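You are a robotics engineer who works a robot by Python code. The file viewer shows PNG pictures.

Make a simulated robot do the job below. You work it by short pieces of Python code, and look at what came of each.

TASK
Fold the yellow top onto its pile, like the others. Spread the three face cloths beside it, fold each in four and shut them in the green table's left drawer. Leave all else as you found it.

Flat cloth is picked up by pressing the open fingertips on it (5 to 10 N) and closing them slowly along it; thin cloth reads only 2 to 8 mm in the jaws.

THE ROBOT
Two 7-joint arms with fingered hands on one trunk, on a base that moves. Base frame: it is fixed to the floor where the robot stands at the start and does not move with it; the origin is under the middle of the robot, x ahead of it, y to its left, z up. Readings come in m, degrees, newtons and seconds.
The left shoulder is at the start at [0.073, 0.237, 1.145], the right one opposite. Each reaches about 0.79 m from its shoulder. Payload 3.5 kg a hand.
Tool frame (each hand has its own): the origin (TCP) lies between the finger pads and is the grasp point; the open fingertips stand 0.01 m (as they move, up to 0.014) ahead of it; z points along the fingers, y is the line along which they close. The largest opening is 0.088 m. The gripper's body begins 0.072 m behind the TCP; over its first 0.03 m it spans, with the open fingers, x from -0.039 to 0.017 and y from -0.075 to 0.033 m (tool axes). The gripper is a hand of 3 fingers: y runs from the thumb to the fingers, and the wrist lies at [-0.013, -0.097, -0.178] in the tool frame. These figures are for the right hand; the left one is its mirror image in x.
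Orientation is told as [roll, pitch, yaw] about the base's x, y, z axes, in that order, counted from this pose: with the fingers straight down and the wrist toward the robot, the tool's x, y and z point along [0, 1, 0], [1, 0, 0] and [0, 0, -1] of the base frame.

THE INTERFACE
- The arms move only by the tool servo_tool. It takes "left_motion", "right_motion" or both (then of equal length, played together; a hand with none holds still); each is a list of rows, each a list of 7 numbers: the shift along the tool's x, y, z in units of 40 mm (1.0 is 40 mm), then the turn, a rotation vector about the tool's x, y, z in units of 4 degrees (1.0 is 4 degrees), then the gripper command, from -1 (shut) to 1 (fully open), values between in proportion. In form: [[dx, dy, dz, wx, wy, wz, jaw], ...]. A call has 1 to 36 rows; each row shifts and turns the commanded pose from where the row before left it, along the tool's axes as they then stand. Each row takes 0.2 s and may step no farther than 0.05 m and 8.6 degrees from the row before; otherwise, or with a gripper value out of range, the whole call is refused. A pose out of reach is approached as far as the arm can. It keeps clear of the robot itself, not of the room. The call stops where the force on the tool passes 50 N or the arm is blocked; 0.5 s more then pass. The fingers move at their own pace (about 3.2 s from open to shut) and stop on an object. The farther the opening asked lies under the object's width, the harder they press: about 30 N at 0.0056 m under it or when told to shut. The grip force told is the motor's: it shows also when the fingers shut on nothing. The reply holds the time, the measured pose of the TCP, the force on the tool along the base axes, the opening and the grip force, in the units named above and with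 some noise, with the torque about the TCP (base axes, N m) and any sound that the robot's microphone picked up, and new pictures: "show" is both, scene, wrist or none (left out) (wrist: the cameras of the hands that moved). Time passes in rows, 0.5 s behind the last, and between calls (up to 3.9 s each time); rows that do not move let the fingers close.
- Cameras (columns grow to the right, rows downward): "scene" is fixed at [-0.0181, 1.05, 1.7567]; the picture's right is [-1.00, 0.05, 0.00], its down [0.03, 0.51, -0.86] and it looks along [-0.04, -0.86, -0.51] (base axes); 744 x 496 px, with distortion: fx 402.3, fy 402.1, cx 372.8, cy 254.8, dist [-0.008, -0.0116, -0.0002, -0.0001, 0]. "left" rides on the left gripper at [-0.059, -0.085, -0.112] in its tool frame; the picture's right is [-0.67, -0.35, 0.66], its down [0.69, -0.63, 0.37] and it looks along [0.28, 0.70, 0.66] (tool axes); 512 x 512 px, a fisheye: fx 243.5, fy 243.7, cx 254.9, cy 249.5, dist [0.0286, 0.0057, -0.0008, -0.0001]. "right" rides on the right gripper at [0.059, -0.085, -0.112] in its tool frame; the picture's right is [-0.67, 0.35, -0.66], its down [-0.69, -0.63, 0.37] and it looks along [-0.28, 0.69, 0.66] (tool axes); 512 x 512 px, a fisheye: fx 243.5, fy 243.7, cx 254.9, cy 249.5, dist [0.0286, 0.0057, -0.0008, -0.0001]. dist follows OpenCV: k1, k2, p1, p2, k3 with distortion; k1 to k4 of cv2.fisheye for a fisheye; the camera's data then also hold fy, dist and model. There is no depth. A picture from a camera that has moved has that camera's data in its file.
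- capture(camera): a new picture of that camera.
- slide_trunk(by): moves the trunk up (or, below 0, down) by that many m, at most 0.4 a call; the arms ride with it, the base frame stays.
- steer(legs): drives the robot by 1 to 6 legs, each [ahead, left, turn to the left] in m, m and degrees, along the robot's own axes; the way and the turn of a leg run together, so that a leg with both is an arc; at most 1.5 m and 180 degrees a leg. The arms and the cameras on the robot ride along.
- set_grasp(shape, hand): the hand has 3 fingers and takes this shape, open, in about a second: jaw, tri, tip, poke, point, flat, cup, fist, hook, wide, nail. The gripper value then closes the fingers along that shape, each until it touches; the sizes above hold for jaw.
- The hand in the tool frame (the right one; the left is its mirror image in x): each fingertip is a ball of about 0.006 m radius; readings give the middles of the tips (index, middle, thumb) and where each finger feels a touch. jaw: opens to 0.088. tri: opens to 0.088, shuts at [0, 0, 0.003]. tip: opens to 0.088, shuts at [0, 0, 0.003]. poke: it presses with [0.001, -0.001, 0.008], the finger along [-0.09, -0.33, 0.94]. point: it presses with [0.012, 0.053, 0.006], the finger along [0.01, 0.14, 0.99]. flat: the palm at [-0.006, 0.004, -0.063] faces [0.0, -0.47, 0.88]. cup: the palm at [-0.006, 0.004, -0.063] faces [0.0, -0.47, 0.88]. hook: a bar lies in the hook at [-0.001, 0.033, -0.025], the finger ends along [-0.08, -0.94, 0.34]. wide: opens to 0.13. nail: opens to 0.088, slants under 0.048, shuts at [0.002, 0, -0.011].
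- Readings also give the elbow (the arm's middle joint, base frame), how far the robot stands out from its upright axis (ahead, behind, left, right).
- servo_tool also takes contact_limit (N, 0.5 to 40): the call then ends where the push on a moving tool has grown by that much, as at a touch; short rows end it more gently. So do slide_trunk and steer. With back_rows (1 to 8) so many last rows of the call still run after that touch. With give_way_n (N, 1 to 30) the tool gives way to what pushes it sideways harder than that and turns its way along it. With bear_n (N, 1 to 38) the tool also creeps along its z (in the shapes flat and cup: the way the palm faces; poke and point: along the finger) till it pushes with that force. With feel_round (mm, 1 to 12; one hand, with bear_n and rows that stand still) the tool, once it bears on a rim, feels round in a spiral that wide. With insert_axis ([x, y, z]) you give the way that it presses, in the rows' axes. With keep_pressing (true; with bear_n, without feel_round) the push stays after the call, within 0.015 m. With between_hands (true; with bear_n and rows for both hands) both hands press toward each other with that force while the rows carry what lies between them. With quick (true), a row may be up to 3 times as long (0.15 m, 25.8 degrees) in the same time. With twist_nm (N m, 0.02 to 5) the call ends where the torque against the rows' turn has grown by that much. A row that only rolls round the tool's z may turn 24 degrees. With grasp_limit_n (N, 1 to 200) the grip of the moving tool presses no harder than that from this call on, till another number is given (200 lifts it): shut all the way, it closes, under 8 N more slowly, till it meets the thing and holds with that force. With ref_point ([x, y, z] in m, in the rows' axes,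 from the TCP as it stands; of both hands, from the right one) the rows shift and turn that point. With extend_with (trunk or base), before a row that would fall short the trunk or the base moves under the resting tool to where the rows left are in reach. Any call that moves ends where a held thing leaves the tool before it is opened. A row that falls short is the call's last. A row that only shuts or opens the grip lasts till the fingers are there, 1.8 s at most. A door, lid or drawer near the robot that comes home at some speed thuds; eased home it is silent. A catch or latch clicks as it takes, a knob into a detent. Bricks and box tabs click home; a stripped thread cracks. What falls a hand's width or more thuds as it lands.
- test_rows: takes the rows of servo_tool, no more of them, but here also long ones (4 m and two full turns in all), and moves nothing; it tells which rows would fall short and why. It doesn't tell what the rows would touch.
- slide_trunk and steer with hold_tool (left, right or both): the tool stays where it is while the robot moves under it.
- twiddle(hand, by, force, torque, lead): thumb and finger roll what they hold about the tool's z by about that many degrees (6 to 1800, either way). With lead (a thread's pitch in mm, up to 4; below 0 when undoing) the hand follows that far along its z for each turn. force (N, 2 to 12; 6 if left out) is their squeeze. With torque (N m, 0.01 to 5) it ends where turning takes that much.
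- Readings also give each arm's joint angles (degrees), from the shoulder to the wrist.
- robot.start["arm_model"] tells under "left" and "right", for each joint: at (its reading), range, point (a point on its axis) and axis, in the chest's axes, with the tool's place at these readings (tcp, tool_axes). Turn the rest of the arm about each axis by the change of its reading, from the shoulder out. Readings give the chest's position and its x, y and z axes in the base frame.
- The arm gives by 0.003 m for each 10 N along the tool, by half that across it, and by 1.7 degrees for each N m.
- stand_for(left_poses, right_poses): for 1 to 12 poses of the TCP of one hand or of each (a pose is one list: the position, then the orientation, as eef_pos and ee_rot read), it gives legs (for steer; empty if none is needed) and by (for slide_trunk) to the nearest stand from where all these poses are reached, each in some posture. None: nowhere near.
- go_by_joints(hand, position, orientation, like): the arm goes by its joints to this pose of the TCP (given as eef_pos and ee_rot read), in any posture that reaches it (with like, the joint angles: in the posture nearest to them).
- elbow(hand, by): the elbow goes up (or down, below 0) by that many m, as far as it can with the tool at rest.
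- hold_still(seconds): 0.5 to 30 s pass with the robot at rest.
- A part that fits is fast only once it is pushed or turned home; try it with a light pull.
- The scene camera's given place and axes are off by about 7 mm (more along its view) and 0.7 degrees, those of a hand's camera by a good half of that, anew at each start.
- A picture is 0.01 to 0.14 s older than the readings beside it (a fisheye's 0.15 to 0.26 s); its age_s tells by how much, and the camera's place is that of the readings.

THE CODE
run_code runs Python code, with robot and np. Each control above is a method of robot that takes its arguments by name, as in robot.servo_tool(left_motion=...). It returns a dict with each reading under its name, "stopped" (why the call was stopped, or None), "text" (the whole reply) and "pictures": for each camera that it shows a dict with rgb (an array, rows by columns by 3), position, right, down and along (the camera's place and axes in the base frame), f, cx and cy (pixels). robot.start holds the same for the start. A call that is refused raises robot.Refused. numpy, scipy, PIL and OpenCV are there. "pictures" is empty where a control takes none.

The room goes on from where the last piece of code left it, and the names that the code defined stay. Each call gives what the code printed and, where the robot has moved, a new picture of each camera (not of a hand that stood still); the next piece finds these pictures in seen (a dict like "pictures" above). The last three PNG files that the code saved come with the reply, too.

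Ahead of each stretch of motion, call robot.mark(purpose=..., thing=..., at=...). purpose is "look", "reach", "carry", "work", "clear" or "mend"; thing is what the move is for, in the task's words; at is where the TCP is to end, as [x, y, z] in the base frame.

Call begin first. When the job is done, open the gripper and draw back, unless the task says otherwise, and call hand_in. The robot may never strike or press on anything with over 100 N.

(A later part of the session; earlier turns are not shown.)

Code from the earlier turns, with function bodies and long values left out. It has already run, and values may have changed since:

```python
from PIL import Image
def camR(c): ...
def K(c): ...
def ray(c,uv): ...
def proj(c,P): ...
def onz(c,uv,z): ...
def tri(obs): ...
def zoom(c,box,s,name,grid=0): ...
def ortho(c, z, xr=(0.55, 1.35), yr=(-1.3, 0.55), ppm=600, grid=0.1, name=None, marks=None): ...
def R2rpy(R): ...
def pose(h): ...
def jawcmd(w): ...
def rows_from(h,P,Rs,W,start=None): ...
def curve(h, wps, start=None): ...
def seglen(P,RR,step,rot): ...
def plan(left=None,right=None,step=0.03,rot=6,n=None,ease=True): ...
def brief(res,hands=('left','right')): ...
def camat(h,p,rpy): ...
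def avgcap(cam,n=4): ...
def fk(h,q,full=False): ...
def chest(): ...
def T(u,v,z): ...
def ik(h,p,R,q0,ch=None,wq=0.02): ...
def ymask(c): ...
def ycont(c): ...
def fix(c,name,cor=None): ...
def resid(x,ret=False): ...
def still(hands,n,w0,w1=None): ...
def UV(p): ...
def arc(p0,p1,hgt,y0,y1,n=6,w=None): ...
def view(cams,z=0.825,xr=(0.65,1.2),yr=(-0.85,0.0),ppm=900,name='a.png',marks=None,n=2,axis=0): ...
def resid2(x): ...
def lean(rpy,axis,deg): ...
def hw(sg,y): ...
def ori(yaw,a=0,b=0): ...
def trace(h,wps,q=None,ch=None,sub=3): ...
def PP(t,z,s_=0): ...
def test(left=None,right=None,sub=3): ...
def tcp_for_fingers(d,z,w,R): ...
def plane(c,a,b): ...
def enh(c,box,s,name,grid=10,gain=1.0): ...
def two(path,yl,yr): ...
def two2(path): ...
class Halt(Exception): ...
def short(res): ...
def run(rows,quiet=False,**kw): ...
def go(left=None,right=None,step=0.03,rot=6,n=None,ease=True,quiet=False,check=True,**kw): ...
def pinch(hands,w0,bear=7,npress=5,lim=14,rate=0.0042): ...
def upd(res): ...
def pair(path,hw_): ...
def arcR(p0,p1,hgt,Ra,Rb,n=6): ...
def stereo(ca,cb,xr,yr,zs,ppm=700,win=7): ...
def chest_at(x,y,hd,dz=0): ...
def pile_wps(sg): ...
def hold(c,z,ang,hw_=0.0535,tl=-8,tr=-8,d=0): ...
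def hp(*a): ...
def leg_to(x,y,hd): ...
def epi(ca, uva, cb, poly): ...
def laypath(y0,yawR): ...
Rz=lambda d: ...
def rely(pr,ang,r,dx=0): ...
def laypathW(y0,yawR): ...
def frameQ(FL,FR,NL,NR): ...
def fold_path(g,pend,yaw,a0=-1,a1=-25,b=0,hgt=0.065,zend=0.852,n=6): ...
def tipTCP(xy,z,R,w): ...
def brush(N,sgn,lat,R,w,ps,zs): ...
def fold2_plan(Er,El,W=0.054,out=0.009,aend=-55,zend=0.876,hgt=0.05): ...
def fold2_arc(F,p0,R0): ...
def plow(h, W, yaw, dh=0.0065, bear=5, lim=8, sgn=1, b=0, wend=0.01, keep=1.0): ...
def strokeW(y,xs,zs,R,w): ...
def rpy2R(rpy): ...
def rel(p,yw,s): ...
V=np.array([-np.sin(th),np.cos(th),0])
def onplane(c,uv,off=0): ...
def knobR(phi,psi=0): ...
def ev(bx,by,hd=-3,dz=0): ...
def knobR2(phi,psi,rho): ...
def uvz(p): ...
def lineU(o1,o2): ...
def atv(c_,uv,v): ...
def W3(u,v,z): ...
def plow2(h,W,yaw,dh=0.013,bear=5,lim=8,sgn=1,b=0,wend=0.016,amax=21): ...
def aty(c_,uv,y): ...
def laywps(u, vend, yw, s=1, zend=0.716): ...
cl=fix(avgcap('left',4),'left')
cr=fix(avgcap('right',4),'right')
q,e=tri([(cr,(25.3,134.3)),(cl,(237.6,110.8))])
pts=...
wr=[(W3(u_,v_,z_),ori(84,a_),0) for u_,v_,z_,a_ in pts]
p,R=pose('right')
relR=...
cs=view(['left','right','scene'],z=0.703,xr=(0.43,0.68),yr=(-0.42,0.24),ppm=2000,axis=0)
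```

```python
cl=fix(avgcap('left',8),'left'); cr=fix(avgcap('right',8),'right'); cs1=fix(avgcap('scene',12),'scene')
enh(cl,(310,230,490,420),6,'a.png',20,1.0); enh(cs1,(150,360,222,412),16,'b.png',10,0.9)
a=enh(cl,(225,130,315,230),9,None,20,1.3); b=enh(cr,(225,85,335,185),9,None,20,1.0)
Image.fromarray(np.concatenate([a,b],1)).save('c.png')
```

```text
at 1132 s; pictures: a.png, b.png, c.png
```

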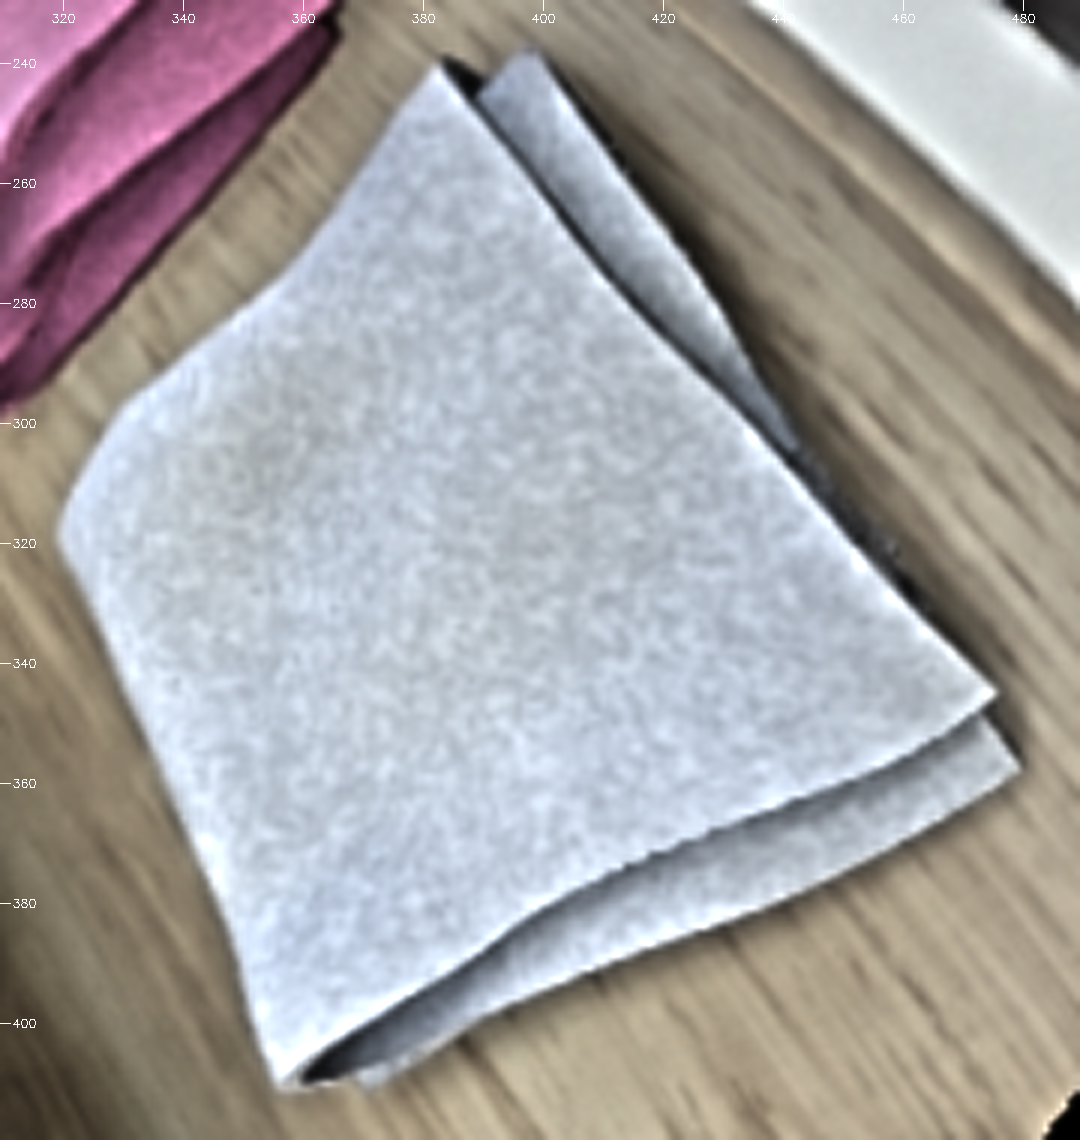

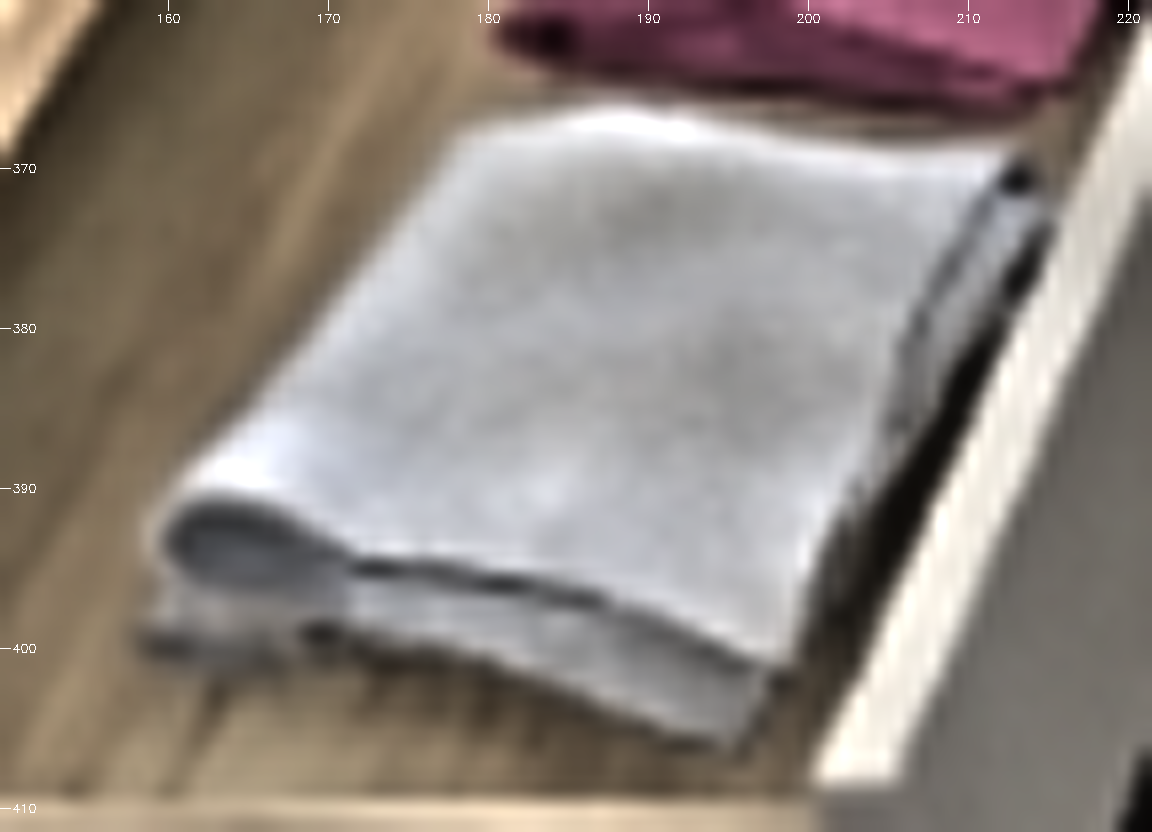

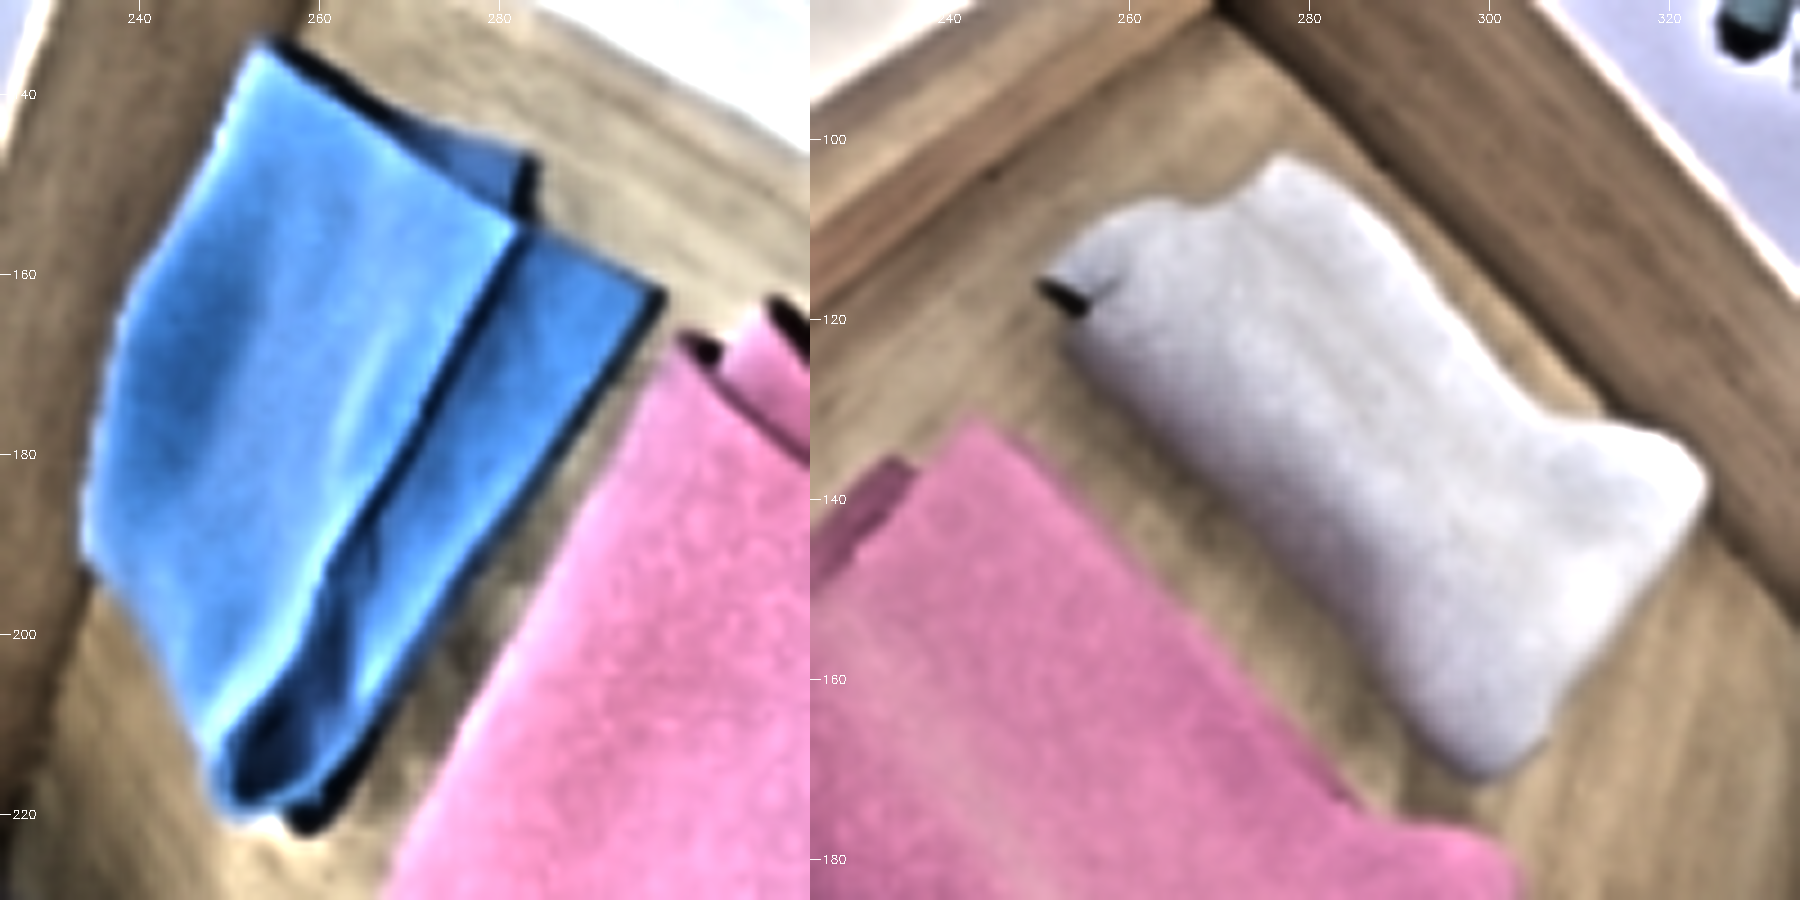

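```python
def curve_tri(ca,pa,cb,poly,zr=(0.68,0.76)):
    poly=np.array(poly,float); t_=np.linspace(0,len(poly)-1,400); dense=np.c_[np.interp(t_,range(len(poly)),poly[:,0]),np.interp(t_,range(len(poly)),poly[:,1])]
    for uv in pa:
        zs=np.arange(zr[0],zr[1],0.0005); P_=np.array([onz(ca,uv,z)[0] for z in zs]); px=proj(cb,P_)
        dd=np.linalg.norm(px[:,None]-dense[None],axis=2).min(1); k=dd.argmin(); print('  ',uv,P_[k].round(3),round(dd[k],2))
print('top open edge'); curve_tri(cl,[(475.5,344.7),(455,357),(435,366),(415,374),(395,385),(375,396)],cs1,[(163,391),(167,392),(170.5,394.3),(178,394.8),(186,396.2),(191,398.2),(197.5,401)])
print('third open edge'); curve_tri(cl,[(479.3,357.5),(455,372),(430,384),(405,393),(388,400)],cs1,[(166,398.5),(172,399),(180,400.6),(188,403.6),(195.5,406.2)])
print('top near edge'); curve_tri(cl,[(383,240),(400,262),(415,280),(435,301),(455,323),(470,339)],cs1,[(212.5,369),(208.5,375),(205.5,382),(203,389),(200.5,395),(198.5,401)])
print('silhouette from right'); 
for uv in [(273,104),(277,101.7),(285,106),(293,116),(302,127),(306,130.5)]:
    print(uv,[aty(cr,uv,y_).round(3).tolist() for y_ in (0.12,0.15)])
```

```text
top open edge
   (475.5, 344.7) [0.499 0.162 0.702] 1.8
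   (455, 357) [0.518 0.157 0.707] 0.05
   (435, 366) [0.536 0.151 0.711] 0.03
   (415, 374) [0.556 0.144 0.712] 0.05
   (395, 385) [0.581 0.14  0.713] 0.01
   (375, 396) [0.604 0.137 0.719] 0.06
third open edge
   (479.3, 357.5) [0.507 0.173 0.692] 0.85
   (455, 372) [0.531 0.168 0.698] 0.03
   (430, 384) [0.555 0.161 0.704] 0.04
   (405, 393) [0.582 0.153 0.705] 0.06
   (388, 400) [0.605 0.148 0.704] 0.01
top near edge
   (383, 240) [0.486 0.034 0.715] 1.51
   (400, 262) [0.487 0.069 0.73 ] 0.01
   (415, 280) [0.49  0.089 0.728] 0.01
   (435, 301) [0.492 0.113 0.726] 0.02
   (455, 323) [0.494 0.137 0.72 ] 0.03
   (470, 339) [0.493 0.155 0.723] 0.02
silhouette from right
(273, 104) [[0.5, 0.12, 0.713], [0.502, 0.15, 0.698]]
(277, 101.7) [[0.502, 0.12, 0.723], [0.504, 0.15, 0.709]]
(285, 106) [[0.519, 0.12, 0.728], [0.523, 0.15, 0.715]]
(293, 116) [[0.546, 0.12, 0.725], [0.551, 0.15, 0.711]]
(302, 127) [[0.576, 0.12, 0.721], [0.583, 0.15, 0.708]]
(306, 130.5) [[0.587, 0.12, 0.723], [0.595, 0.15, 0.709]]
at 1132 s; pictures: none, as the robot has not moved
```

```python
ywW=-94; PW=np.array([0.559,0.0475,0.709])
robot.mark(purpose="mend",thing="folded white face cloth, tucked corner",at=[float(x) for x in PW])
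wl=[(np.array([0.55,0.048,0.79]),ori(ywW,7,9),0.058),(PW+[0,0,0.03],ori(ywW,10.5),0.06),(PW+[0,0,0.018],ori(ywW,10.5),0.06)]
r=go(left=wl,step=0.022)
cs=view(['left','right'],z=0.700,xr=(0.45,0.68),yr=(-0.06,0.22),ppm=2400,axis=1)
enh(cs['left'],(300,170,500,420),4,'b.png',20,0.9)
```

```text
L [0.5598, 0.0471, 0.727] [0.2, 10.4, -94.1] F [-2.5, 0.9, 2.3] w 0.0595 g 0.1 elb [0.317, 0.212, 0.997] q [3.6, 63.7, -17.4, 106.4, 107.0, -81.5, -51.5]
   left joints allow a turn about the tool's z of : [200.0, -140.0]
at 1133 s; pictures: scene, left, a.png, b.png
```

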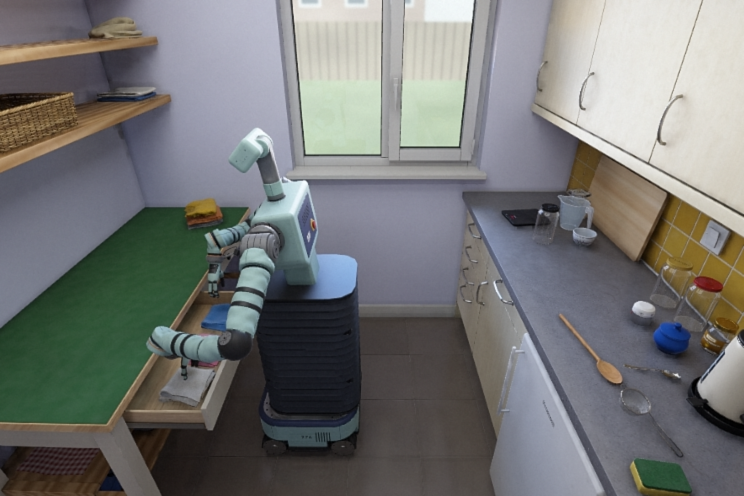

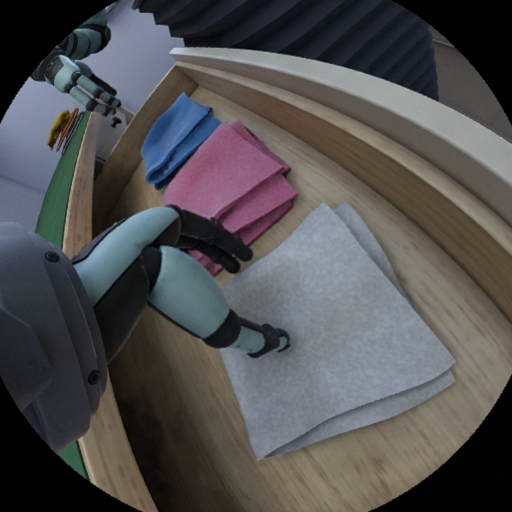

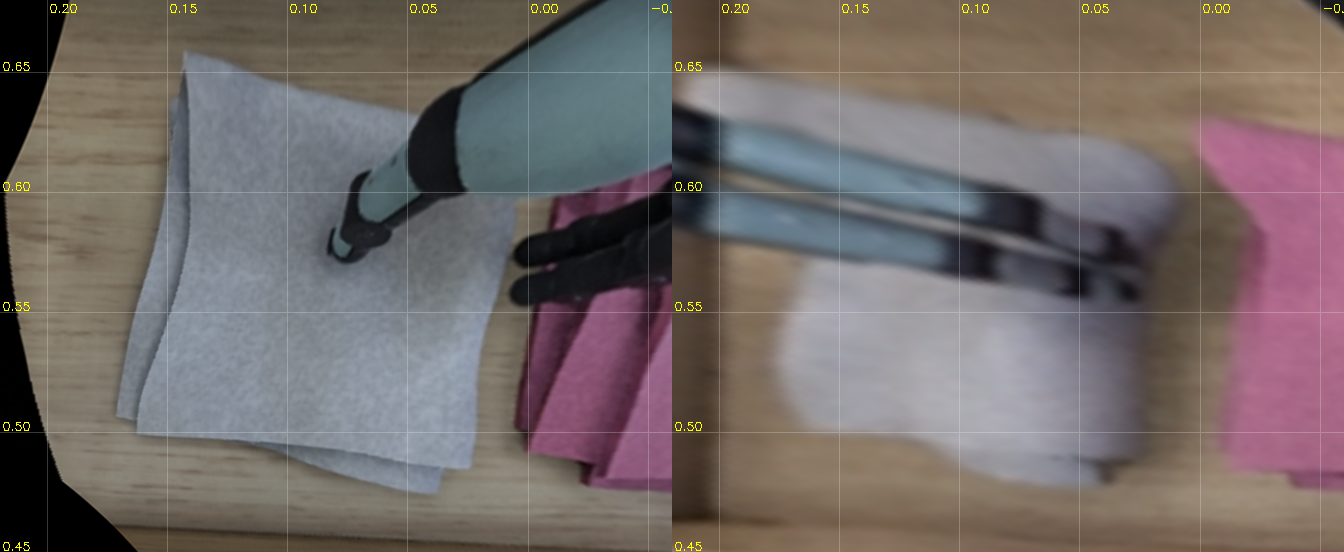

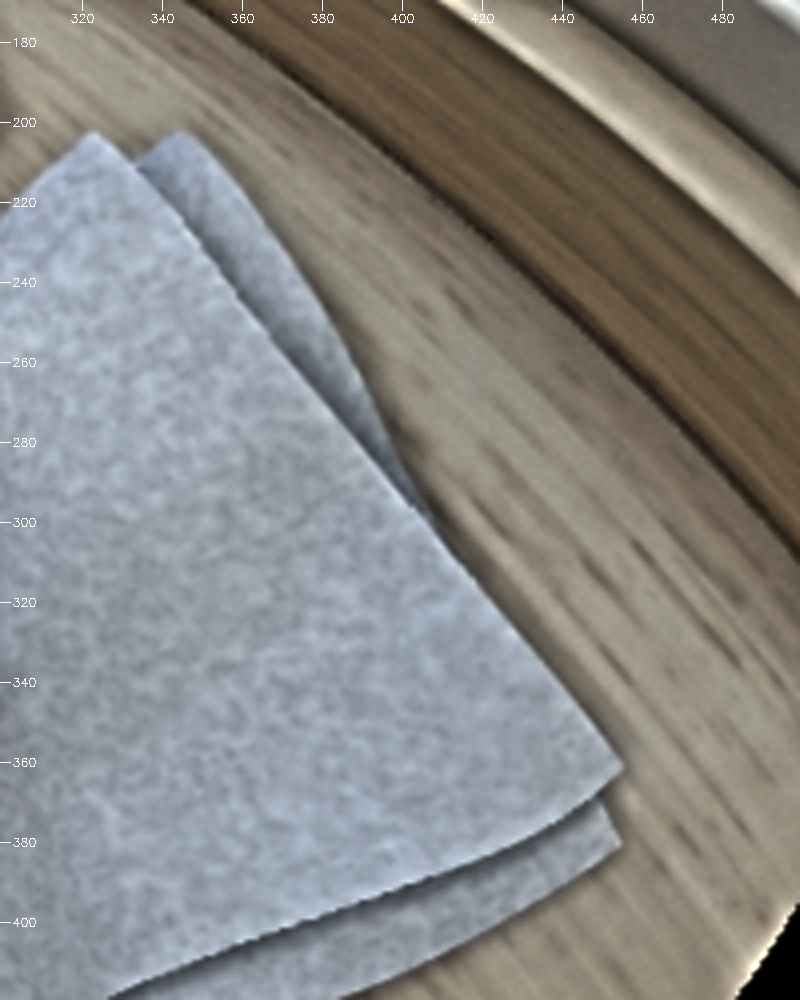

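```python
PW=np.array([0.559,0.046,0.709])
r=go(left=[(PW,ori(ywW,10.5),0.06)],n=3,quiet=True)
r=plow2('left',0.06,ywW)
if 0.013<r['left_width']<0.03:
    p,R=pose('left'); print(uvz(p))
    wl=[(p+[0,0,0.008],R,0),(p+V*0.010+[0,0,0.04],ori(ywW,20),0),(p+V*0.028+[0,0,0.07],ori(ywW,18),0)]
    r=go(left=wl,step=0.014)
    c=avgcap('right',6); enh(c,(235,65,355,185),8,'a.png',20,1.0)
    c=avgcap('scene',8); enh(c,(150,345,222,412),14,'b.png',10,0.9)
```

```text
pressed [0.5588, 0.0465, 0.7081] [-0.9, 1.0, 3.2] None
L [0.5597, 0.067, 0.7055] [-0.4, 21.0, -94.0] F [-2.7, -0.6, 5.8] w 0.0184 g 7.7 elb [0.323, 0.207, 0.99] q [5.5, 62.5, -21.7, 106.1, 95.0, -83.4, -44.5]
   left_mean force : [-2.95, -0.43, 4.53]
   right_mean force : [0.58, -0.8, -1.1]
   left joints allow a turn about the tool's z of : [220.0, -130.0]
[[-0.0046, 0.0151, 0.0034], [0.0082, 0.0145, 0.0026], [-0.0001, -0.014, 0.0022]]
[-0.1341  0.1359  0.7055]
L [0.5616, 0.0955, 0.7751] [0.3, 18.5, -93.8] F [-1.4, 0.3, 2.2] w 0.018 g 8.2 elb [0.316, 0.234, 1.049] q [1.4, 74.1, -13.1, 110.8, 109.4, -83.6, -47.1]
   left joints allow a turn about the tool's z of : [210.0, -170.0]
at 1142 s; pictures: scene, left, a.png, b.png
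```

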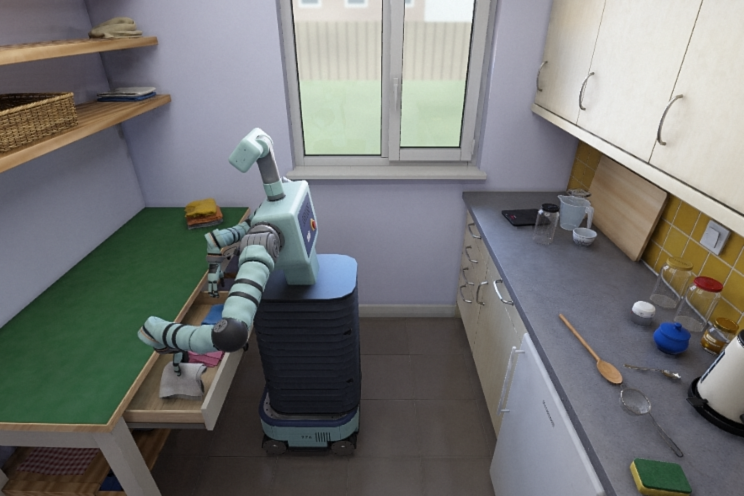

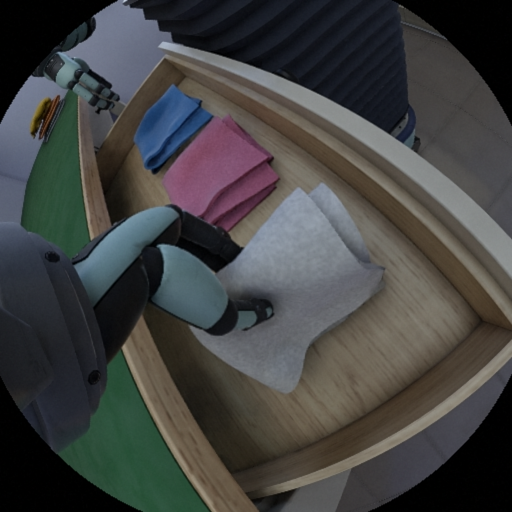

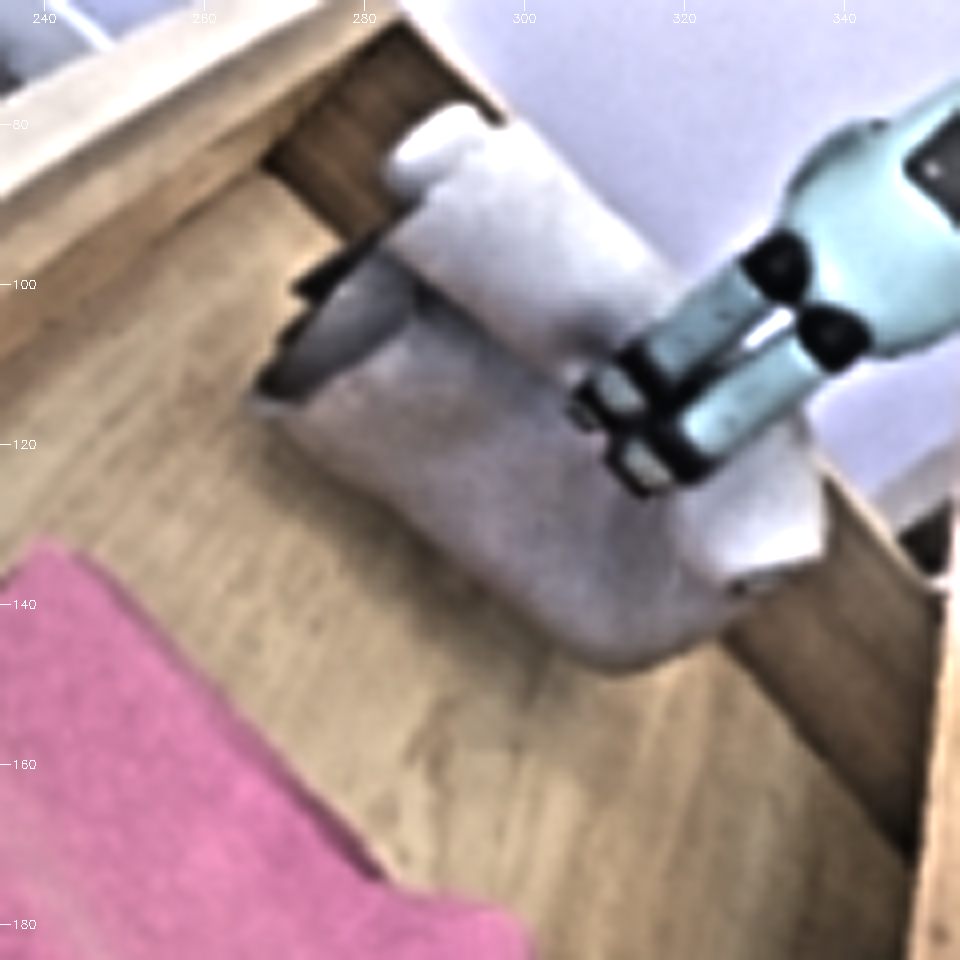

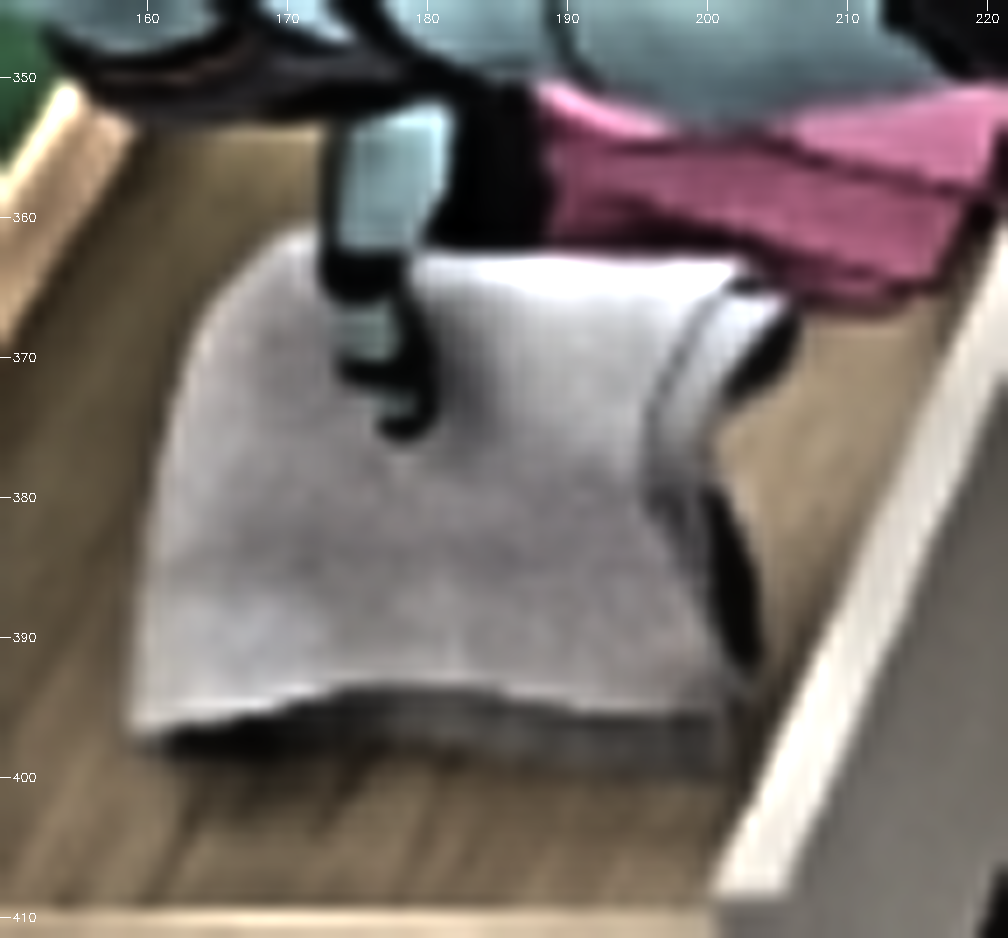

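```python
pts=[(0.195,0.825,15),(0.226,0.875,11),(0.268,0.906,8),(0.325,0.902,7),(0.352,0.878,8),(0.345,0.858,10),(0.30,0.85,14),(0.255,0.836,18)]
wl=[(W3(-0.136,v_,z_),ori(-92,a_),0) for v_,z_,a_ in pts]
pts2=[(0.222,0.815,20),(0.188,0.782,21),(0.16,0.75,21),(0.125,0.716,21)]
wl2=[(W3(-0.136,v_,z_),ori(-92,a_),0) for v_,z_,a_ in pts2]
t=test(left=wl+wl2)
if t['ok']:
    robot.mark(purpose="mend",thing="folded white face cloth, lay it again",at=[float(x) for x in wl2[-1][0]])
    r=go(left=wl,step=0.018)
    c=avgcap('right',6); enh(c,(255,35,375,155),8,'a.png',20,1.0)
    c=avgcap('scene',8); enh(c,(130,360,215,440),12,'b.png',10,0.9)
```

```text
36 rows: ['every row is in reach']
L [0.5643, 0.186, 0.8355] [-0.2, 17.6, -92.2] F [-1.7, 2.3, 2.6] w 0.018 g 7.6 elb [0.298, 0.248, 1.104] q [-9.1, 83.3, 2.9, 100.8, 127.6, -89.6, -59.4]
   left joints allow a turn about the tool's z of : [180.0, -310.0]
at 1147 s; pictures: scene, left, a.png, b.png
```

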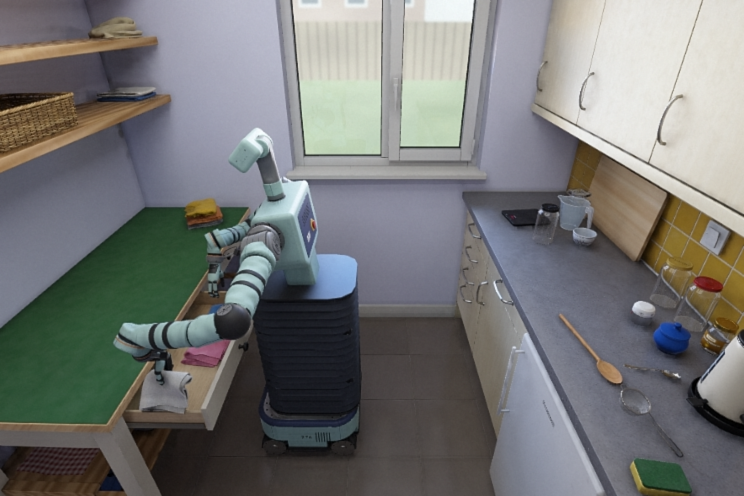

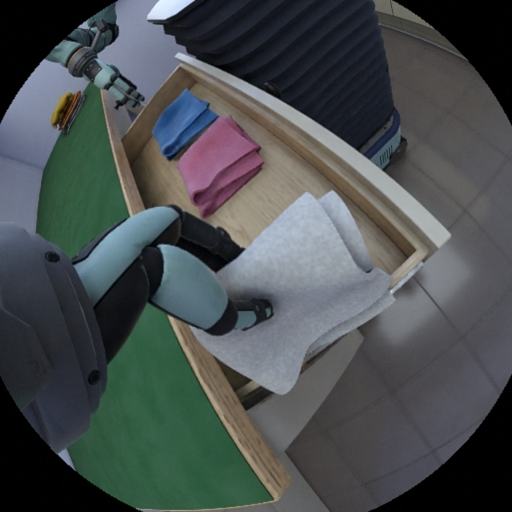

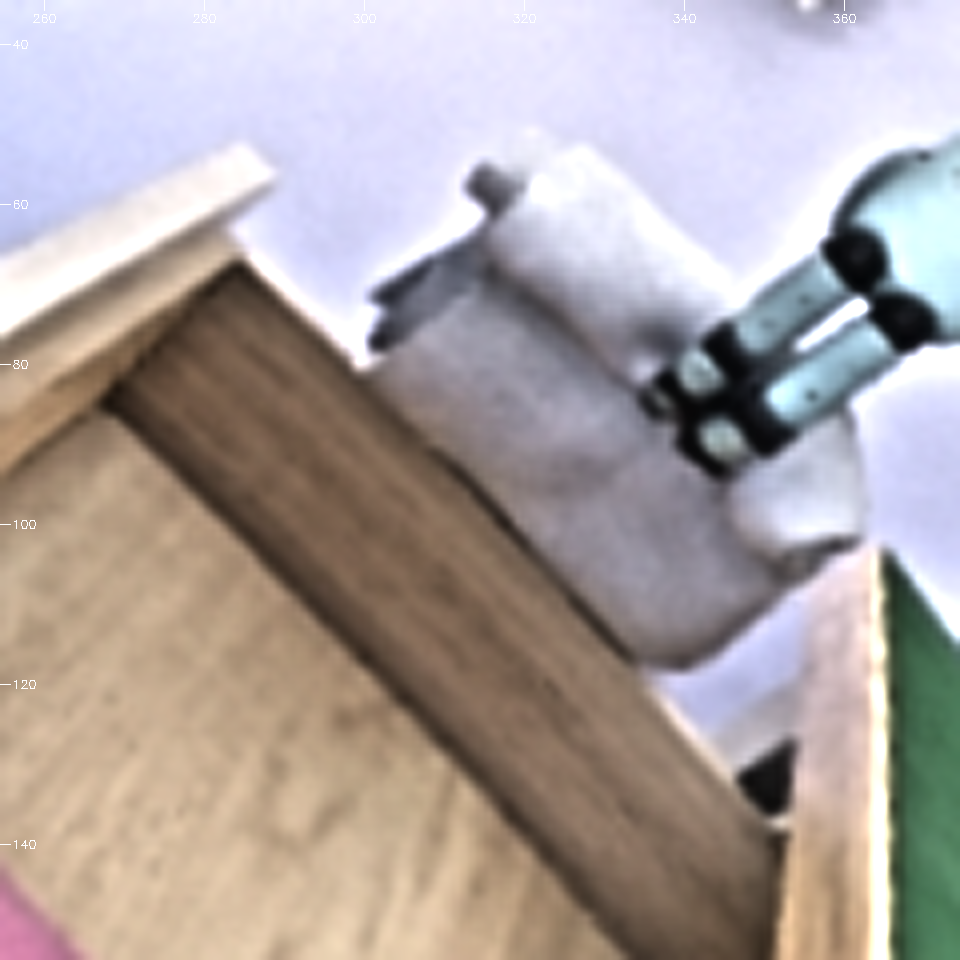

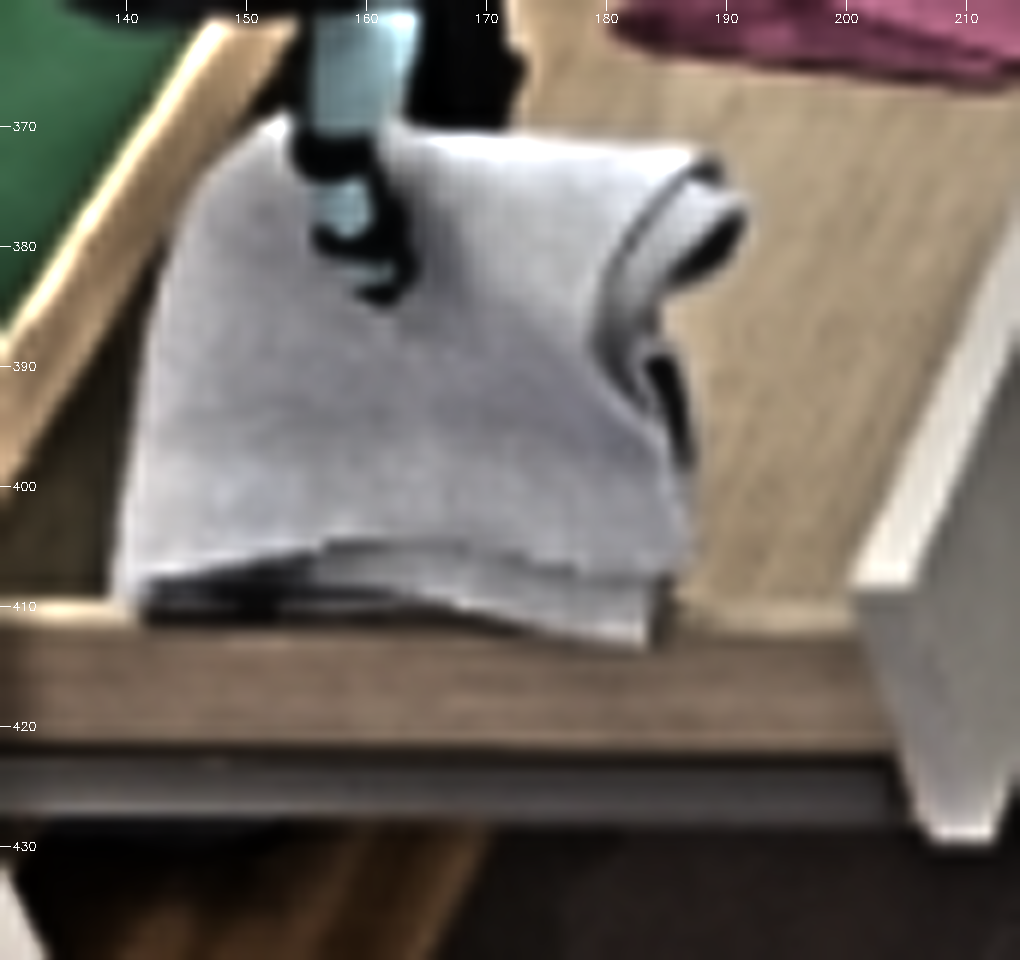

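```python
pts2=[(0.234,0.808,20),(0.212,0.778,21),(0.192,0.752,21),(0.163,0.728,21),(0.126,0.715,21)]
wl2=[(W3(-0.136,v_,z_),ori(-92,a_),0) for v_,z_,a_ in pts2]
r=go(left=wl2,step=0.014)
cs=view(['left','right','scene'],z=0.700,xr=(0.45,0.68),yr=(-0.04,0.22),ppm=2000,axis=1)
enh(cs['scene'],(150,355,222,412),14,'b.png',10,0.9)
```

```text
L [0.5573, 0.0572, 0.7148] [0.3, 20.9, -91.6] F [-2.6, 2.2, 1.5] w 0.018 g 8.2 elb [0.322, 0.211, 0.996] q [5.1, 63.8, -21.8, 109.5, 94.0, -82.3, -39.9]
   left joints allow a turn about the tool's z of : [220.0, -140.0]
at 1151 s; pictures: scene, left, a.png, b.png
```

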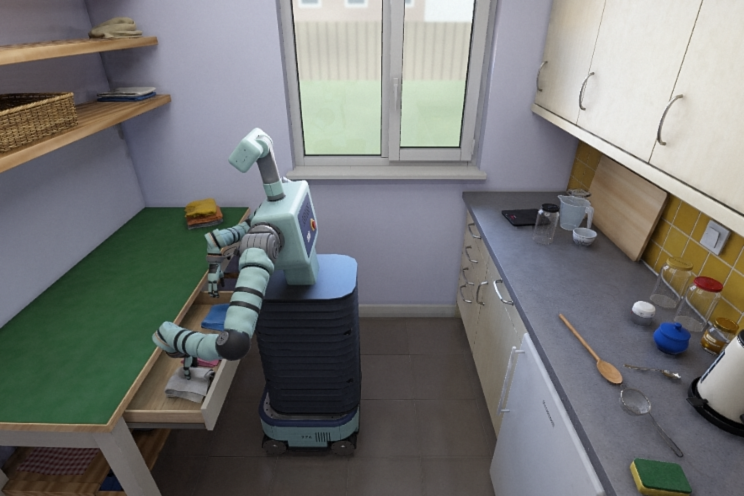

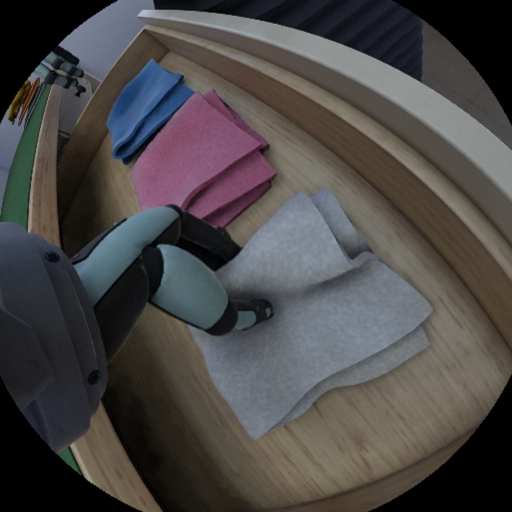

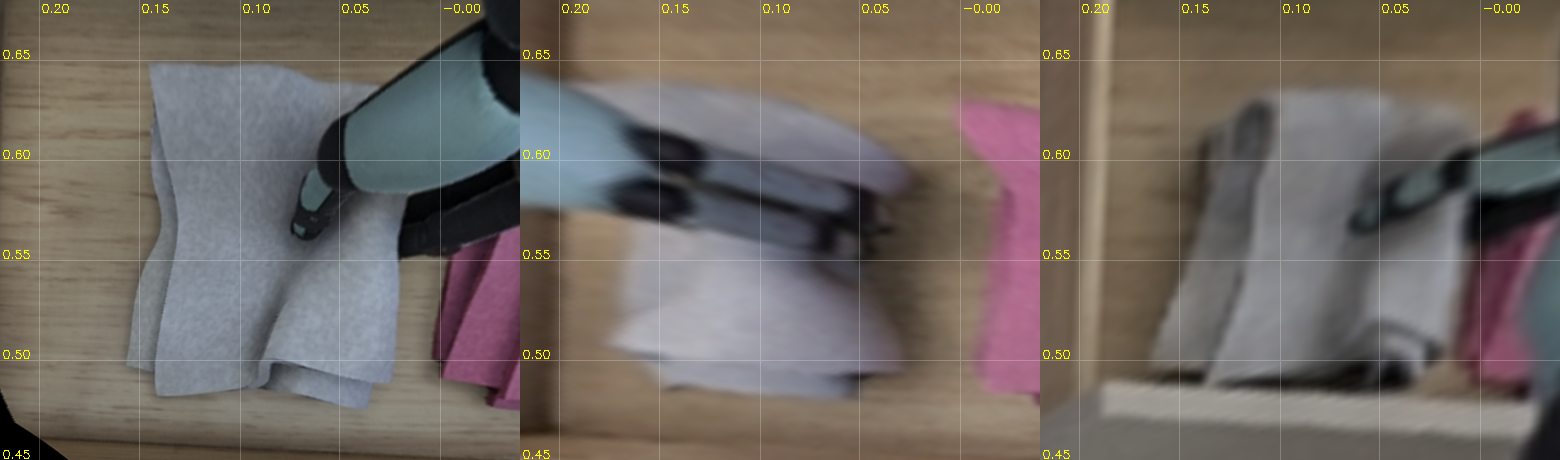

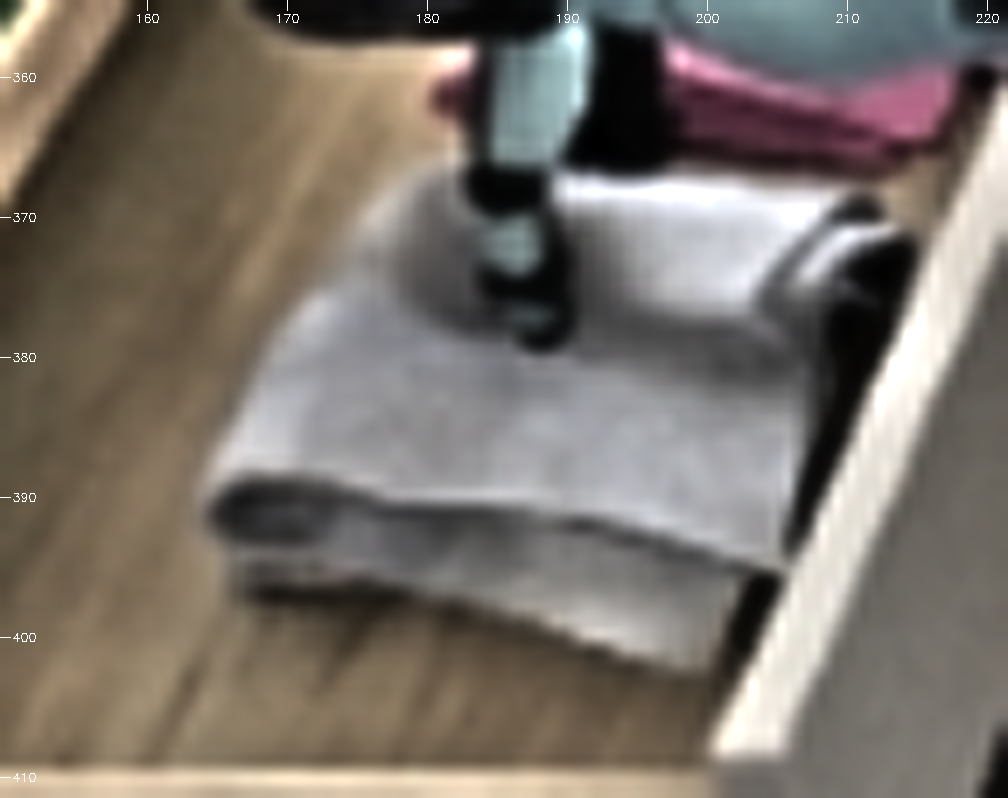

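```python
p,R=pose('left')
relL=[(p-V*0.008+[0,0,-0.002],ori(-92,20),0.034),(p-V*0.018+[0,0,0.002],ori(-92,12),0.056),(p-V*0.018+[0,0,0.04],ori(-92,4),0.06)]
r=go(left=relL,n=10)
cs=view(['left','right','scene'],z=0.700,xr=(0.45,0.68),yr=(-0.06,0.22),ppm=2000,axis=1)
enh(cs['scene'],(150,350,222,412),14,'b.png',10,0.9); enh(cs['right'],(225,85,345,195),8,'c.png',20,1.0)
```

```text
L [0.5561, 0.0394, 0.7546] [-0.4, 4.2, -92.3] F [-1.8, 0.9, 0.5] w 0.0585 g 0.1 elb [0.309, 0.218, 1.008] q [1.2, 65.7, -13.2, 107.8, 115.7, -81.5, -52.6]
   left joints allow a turn about the tool's z of : [200.0, -160.0]
at 1153 s; pictures: scene, left, a.png, b.png, c.png
```

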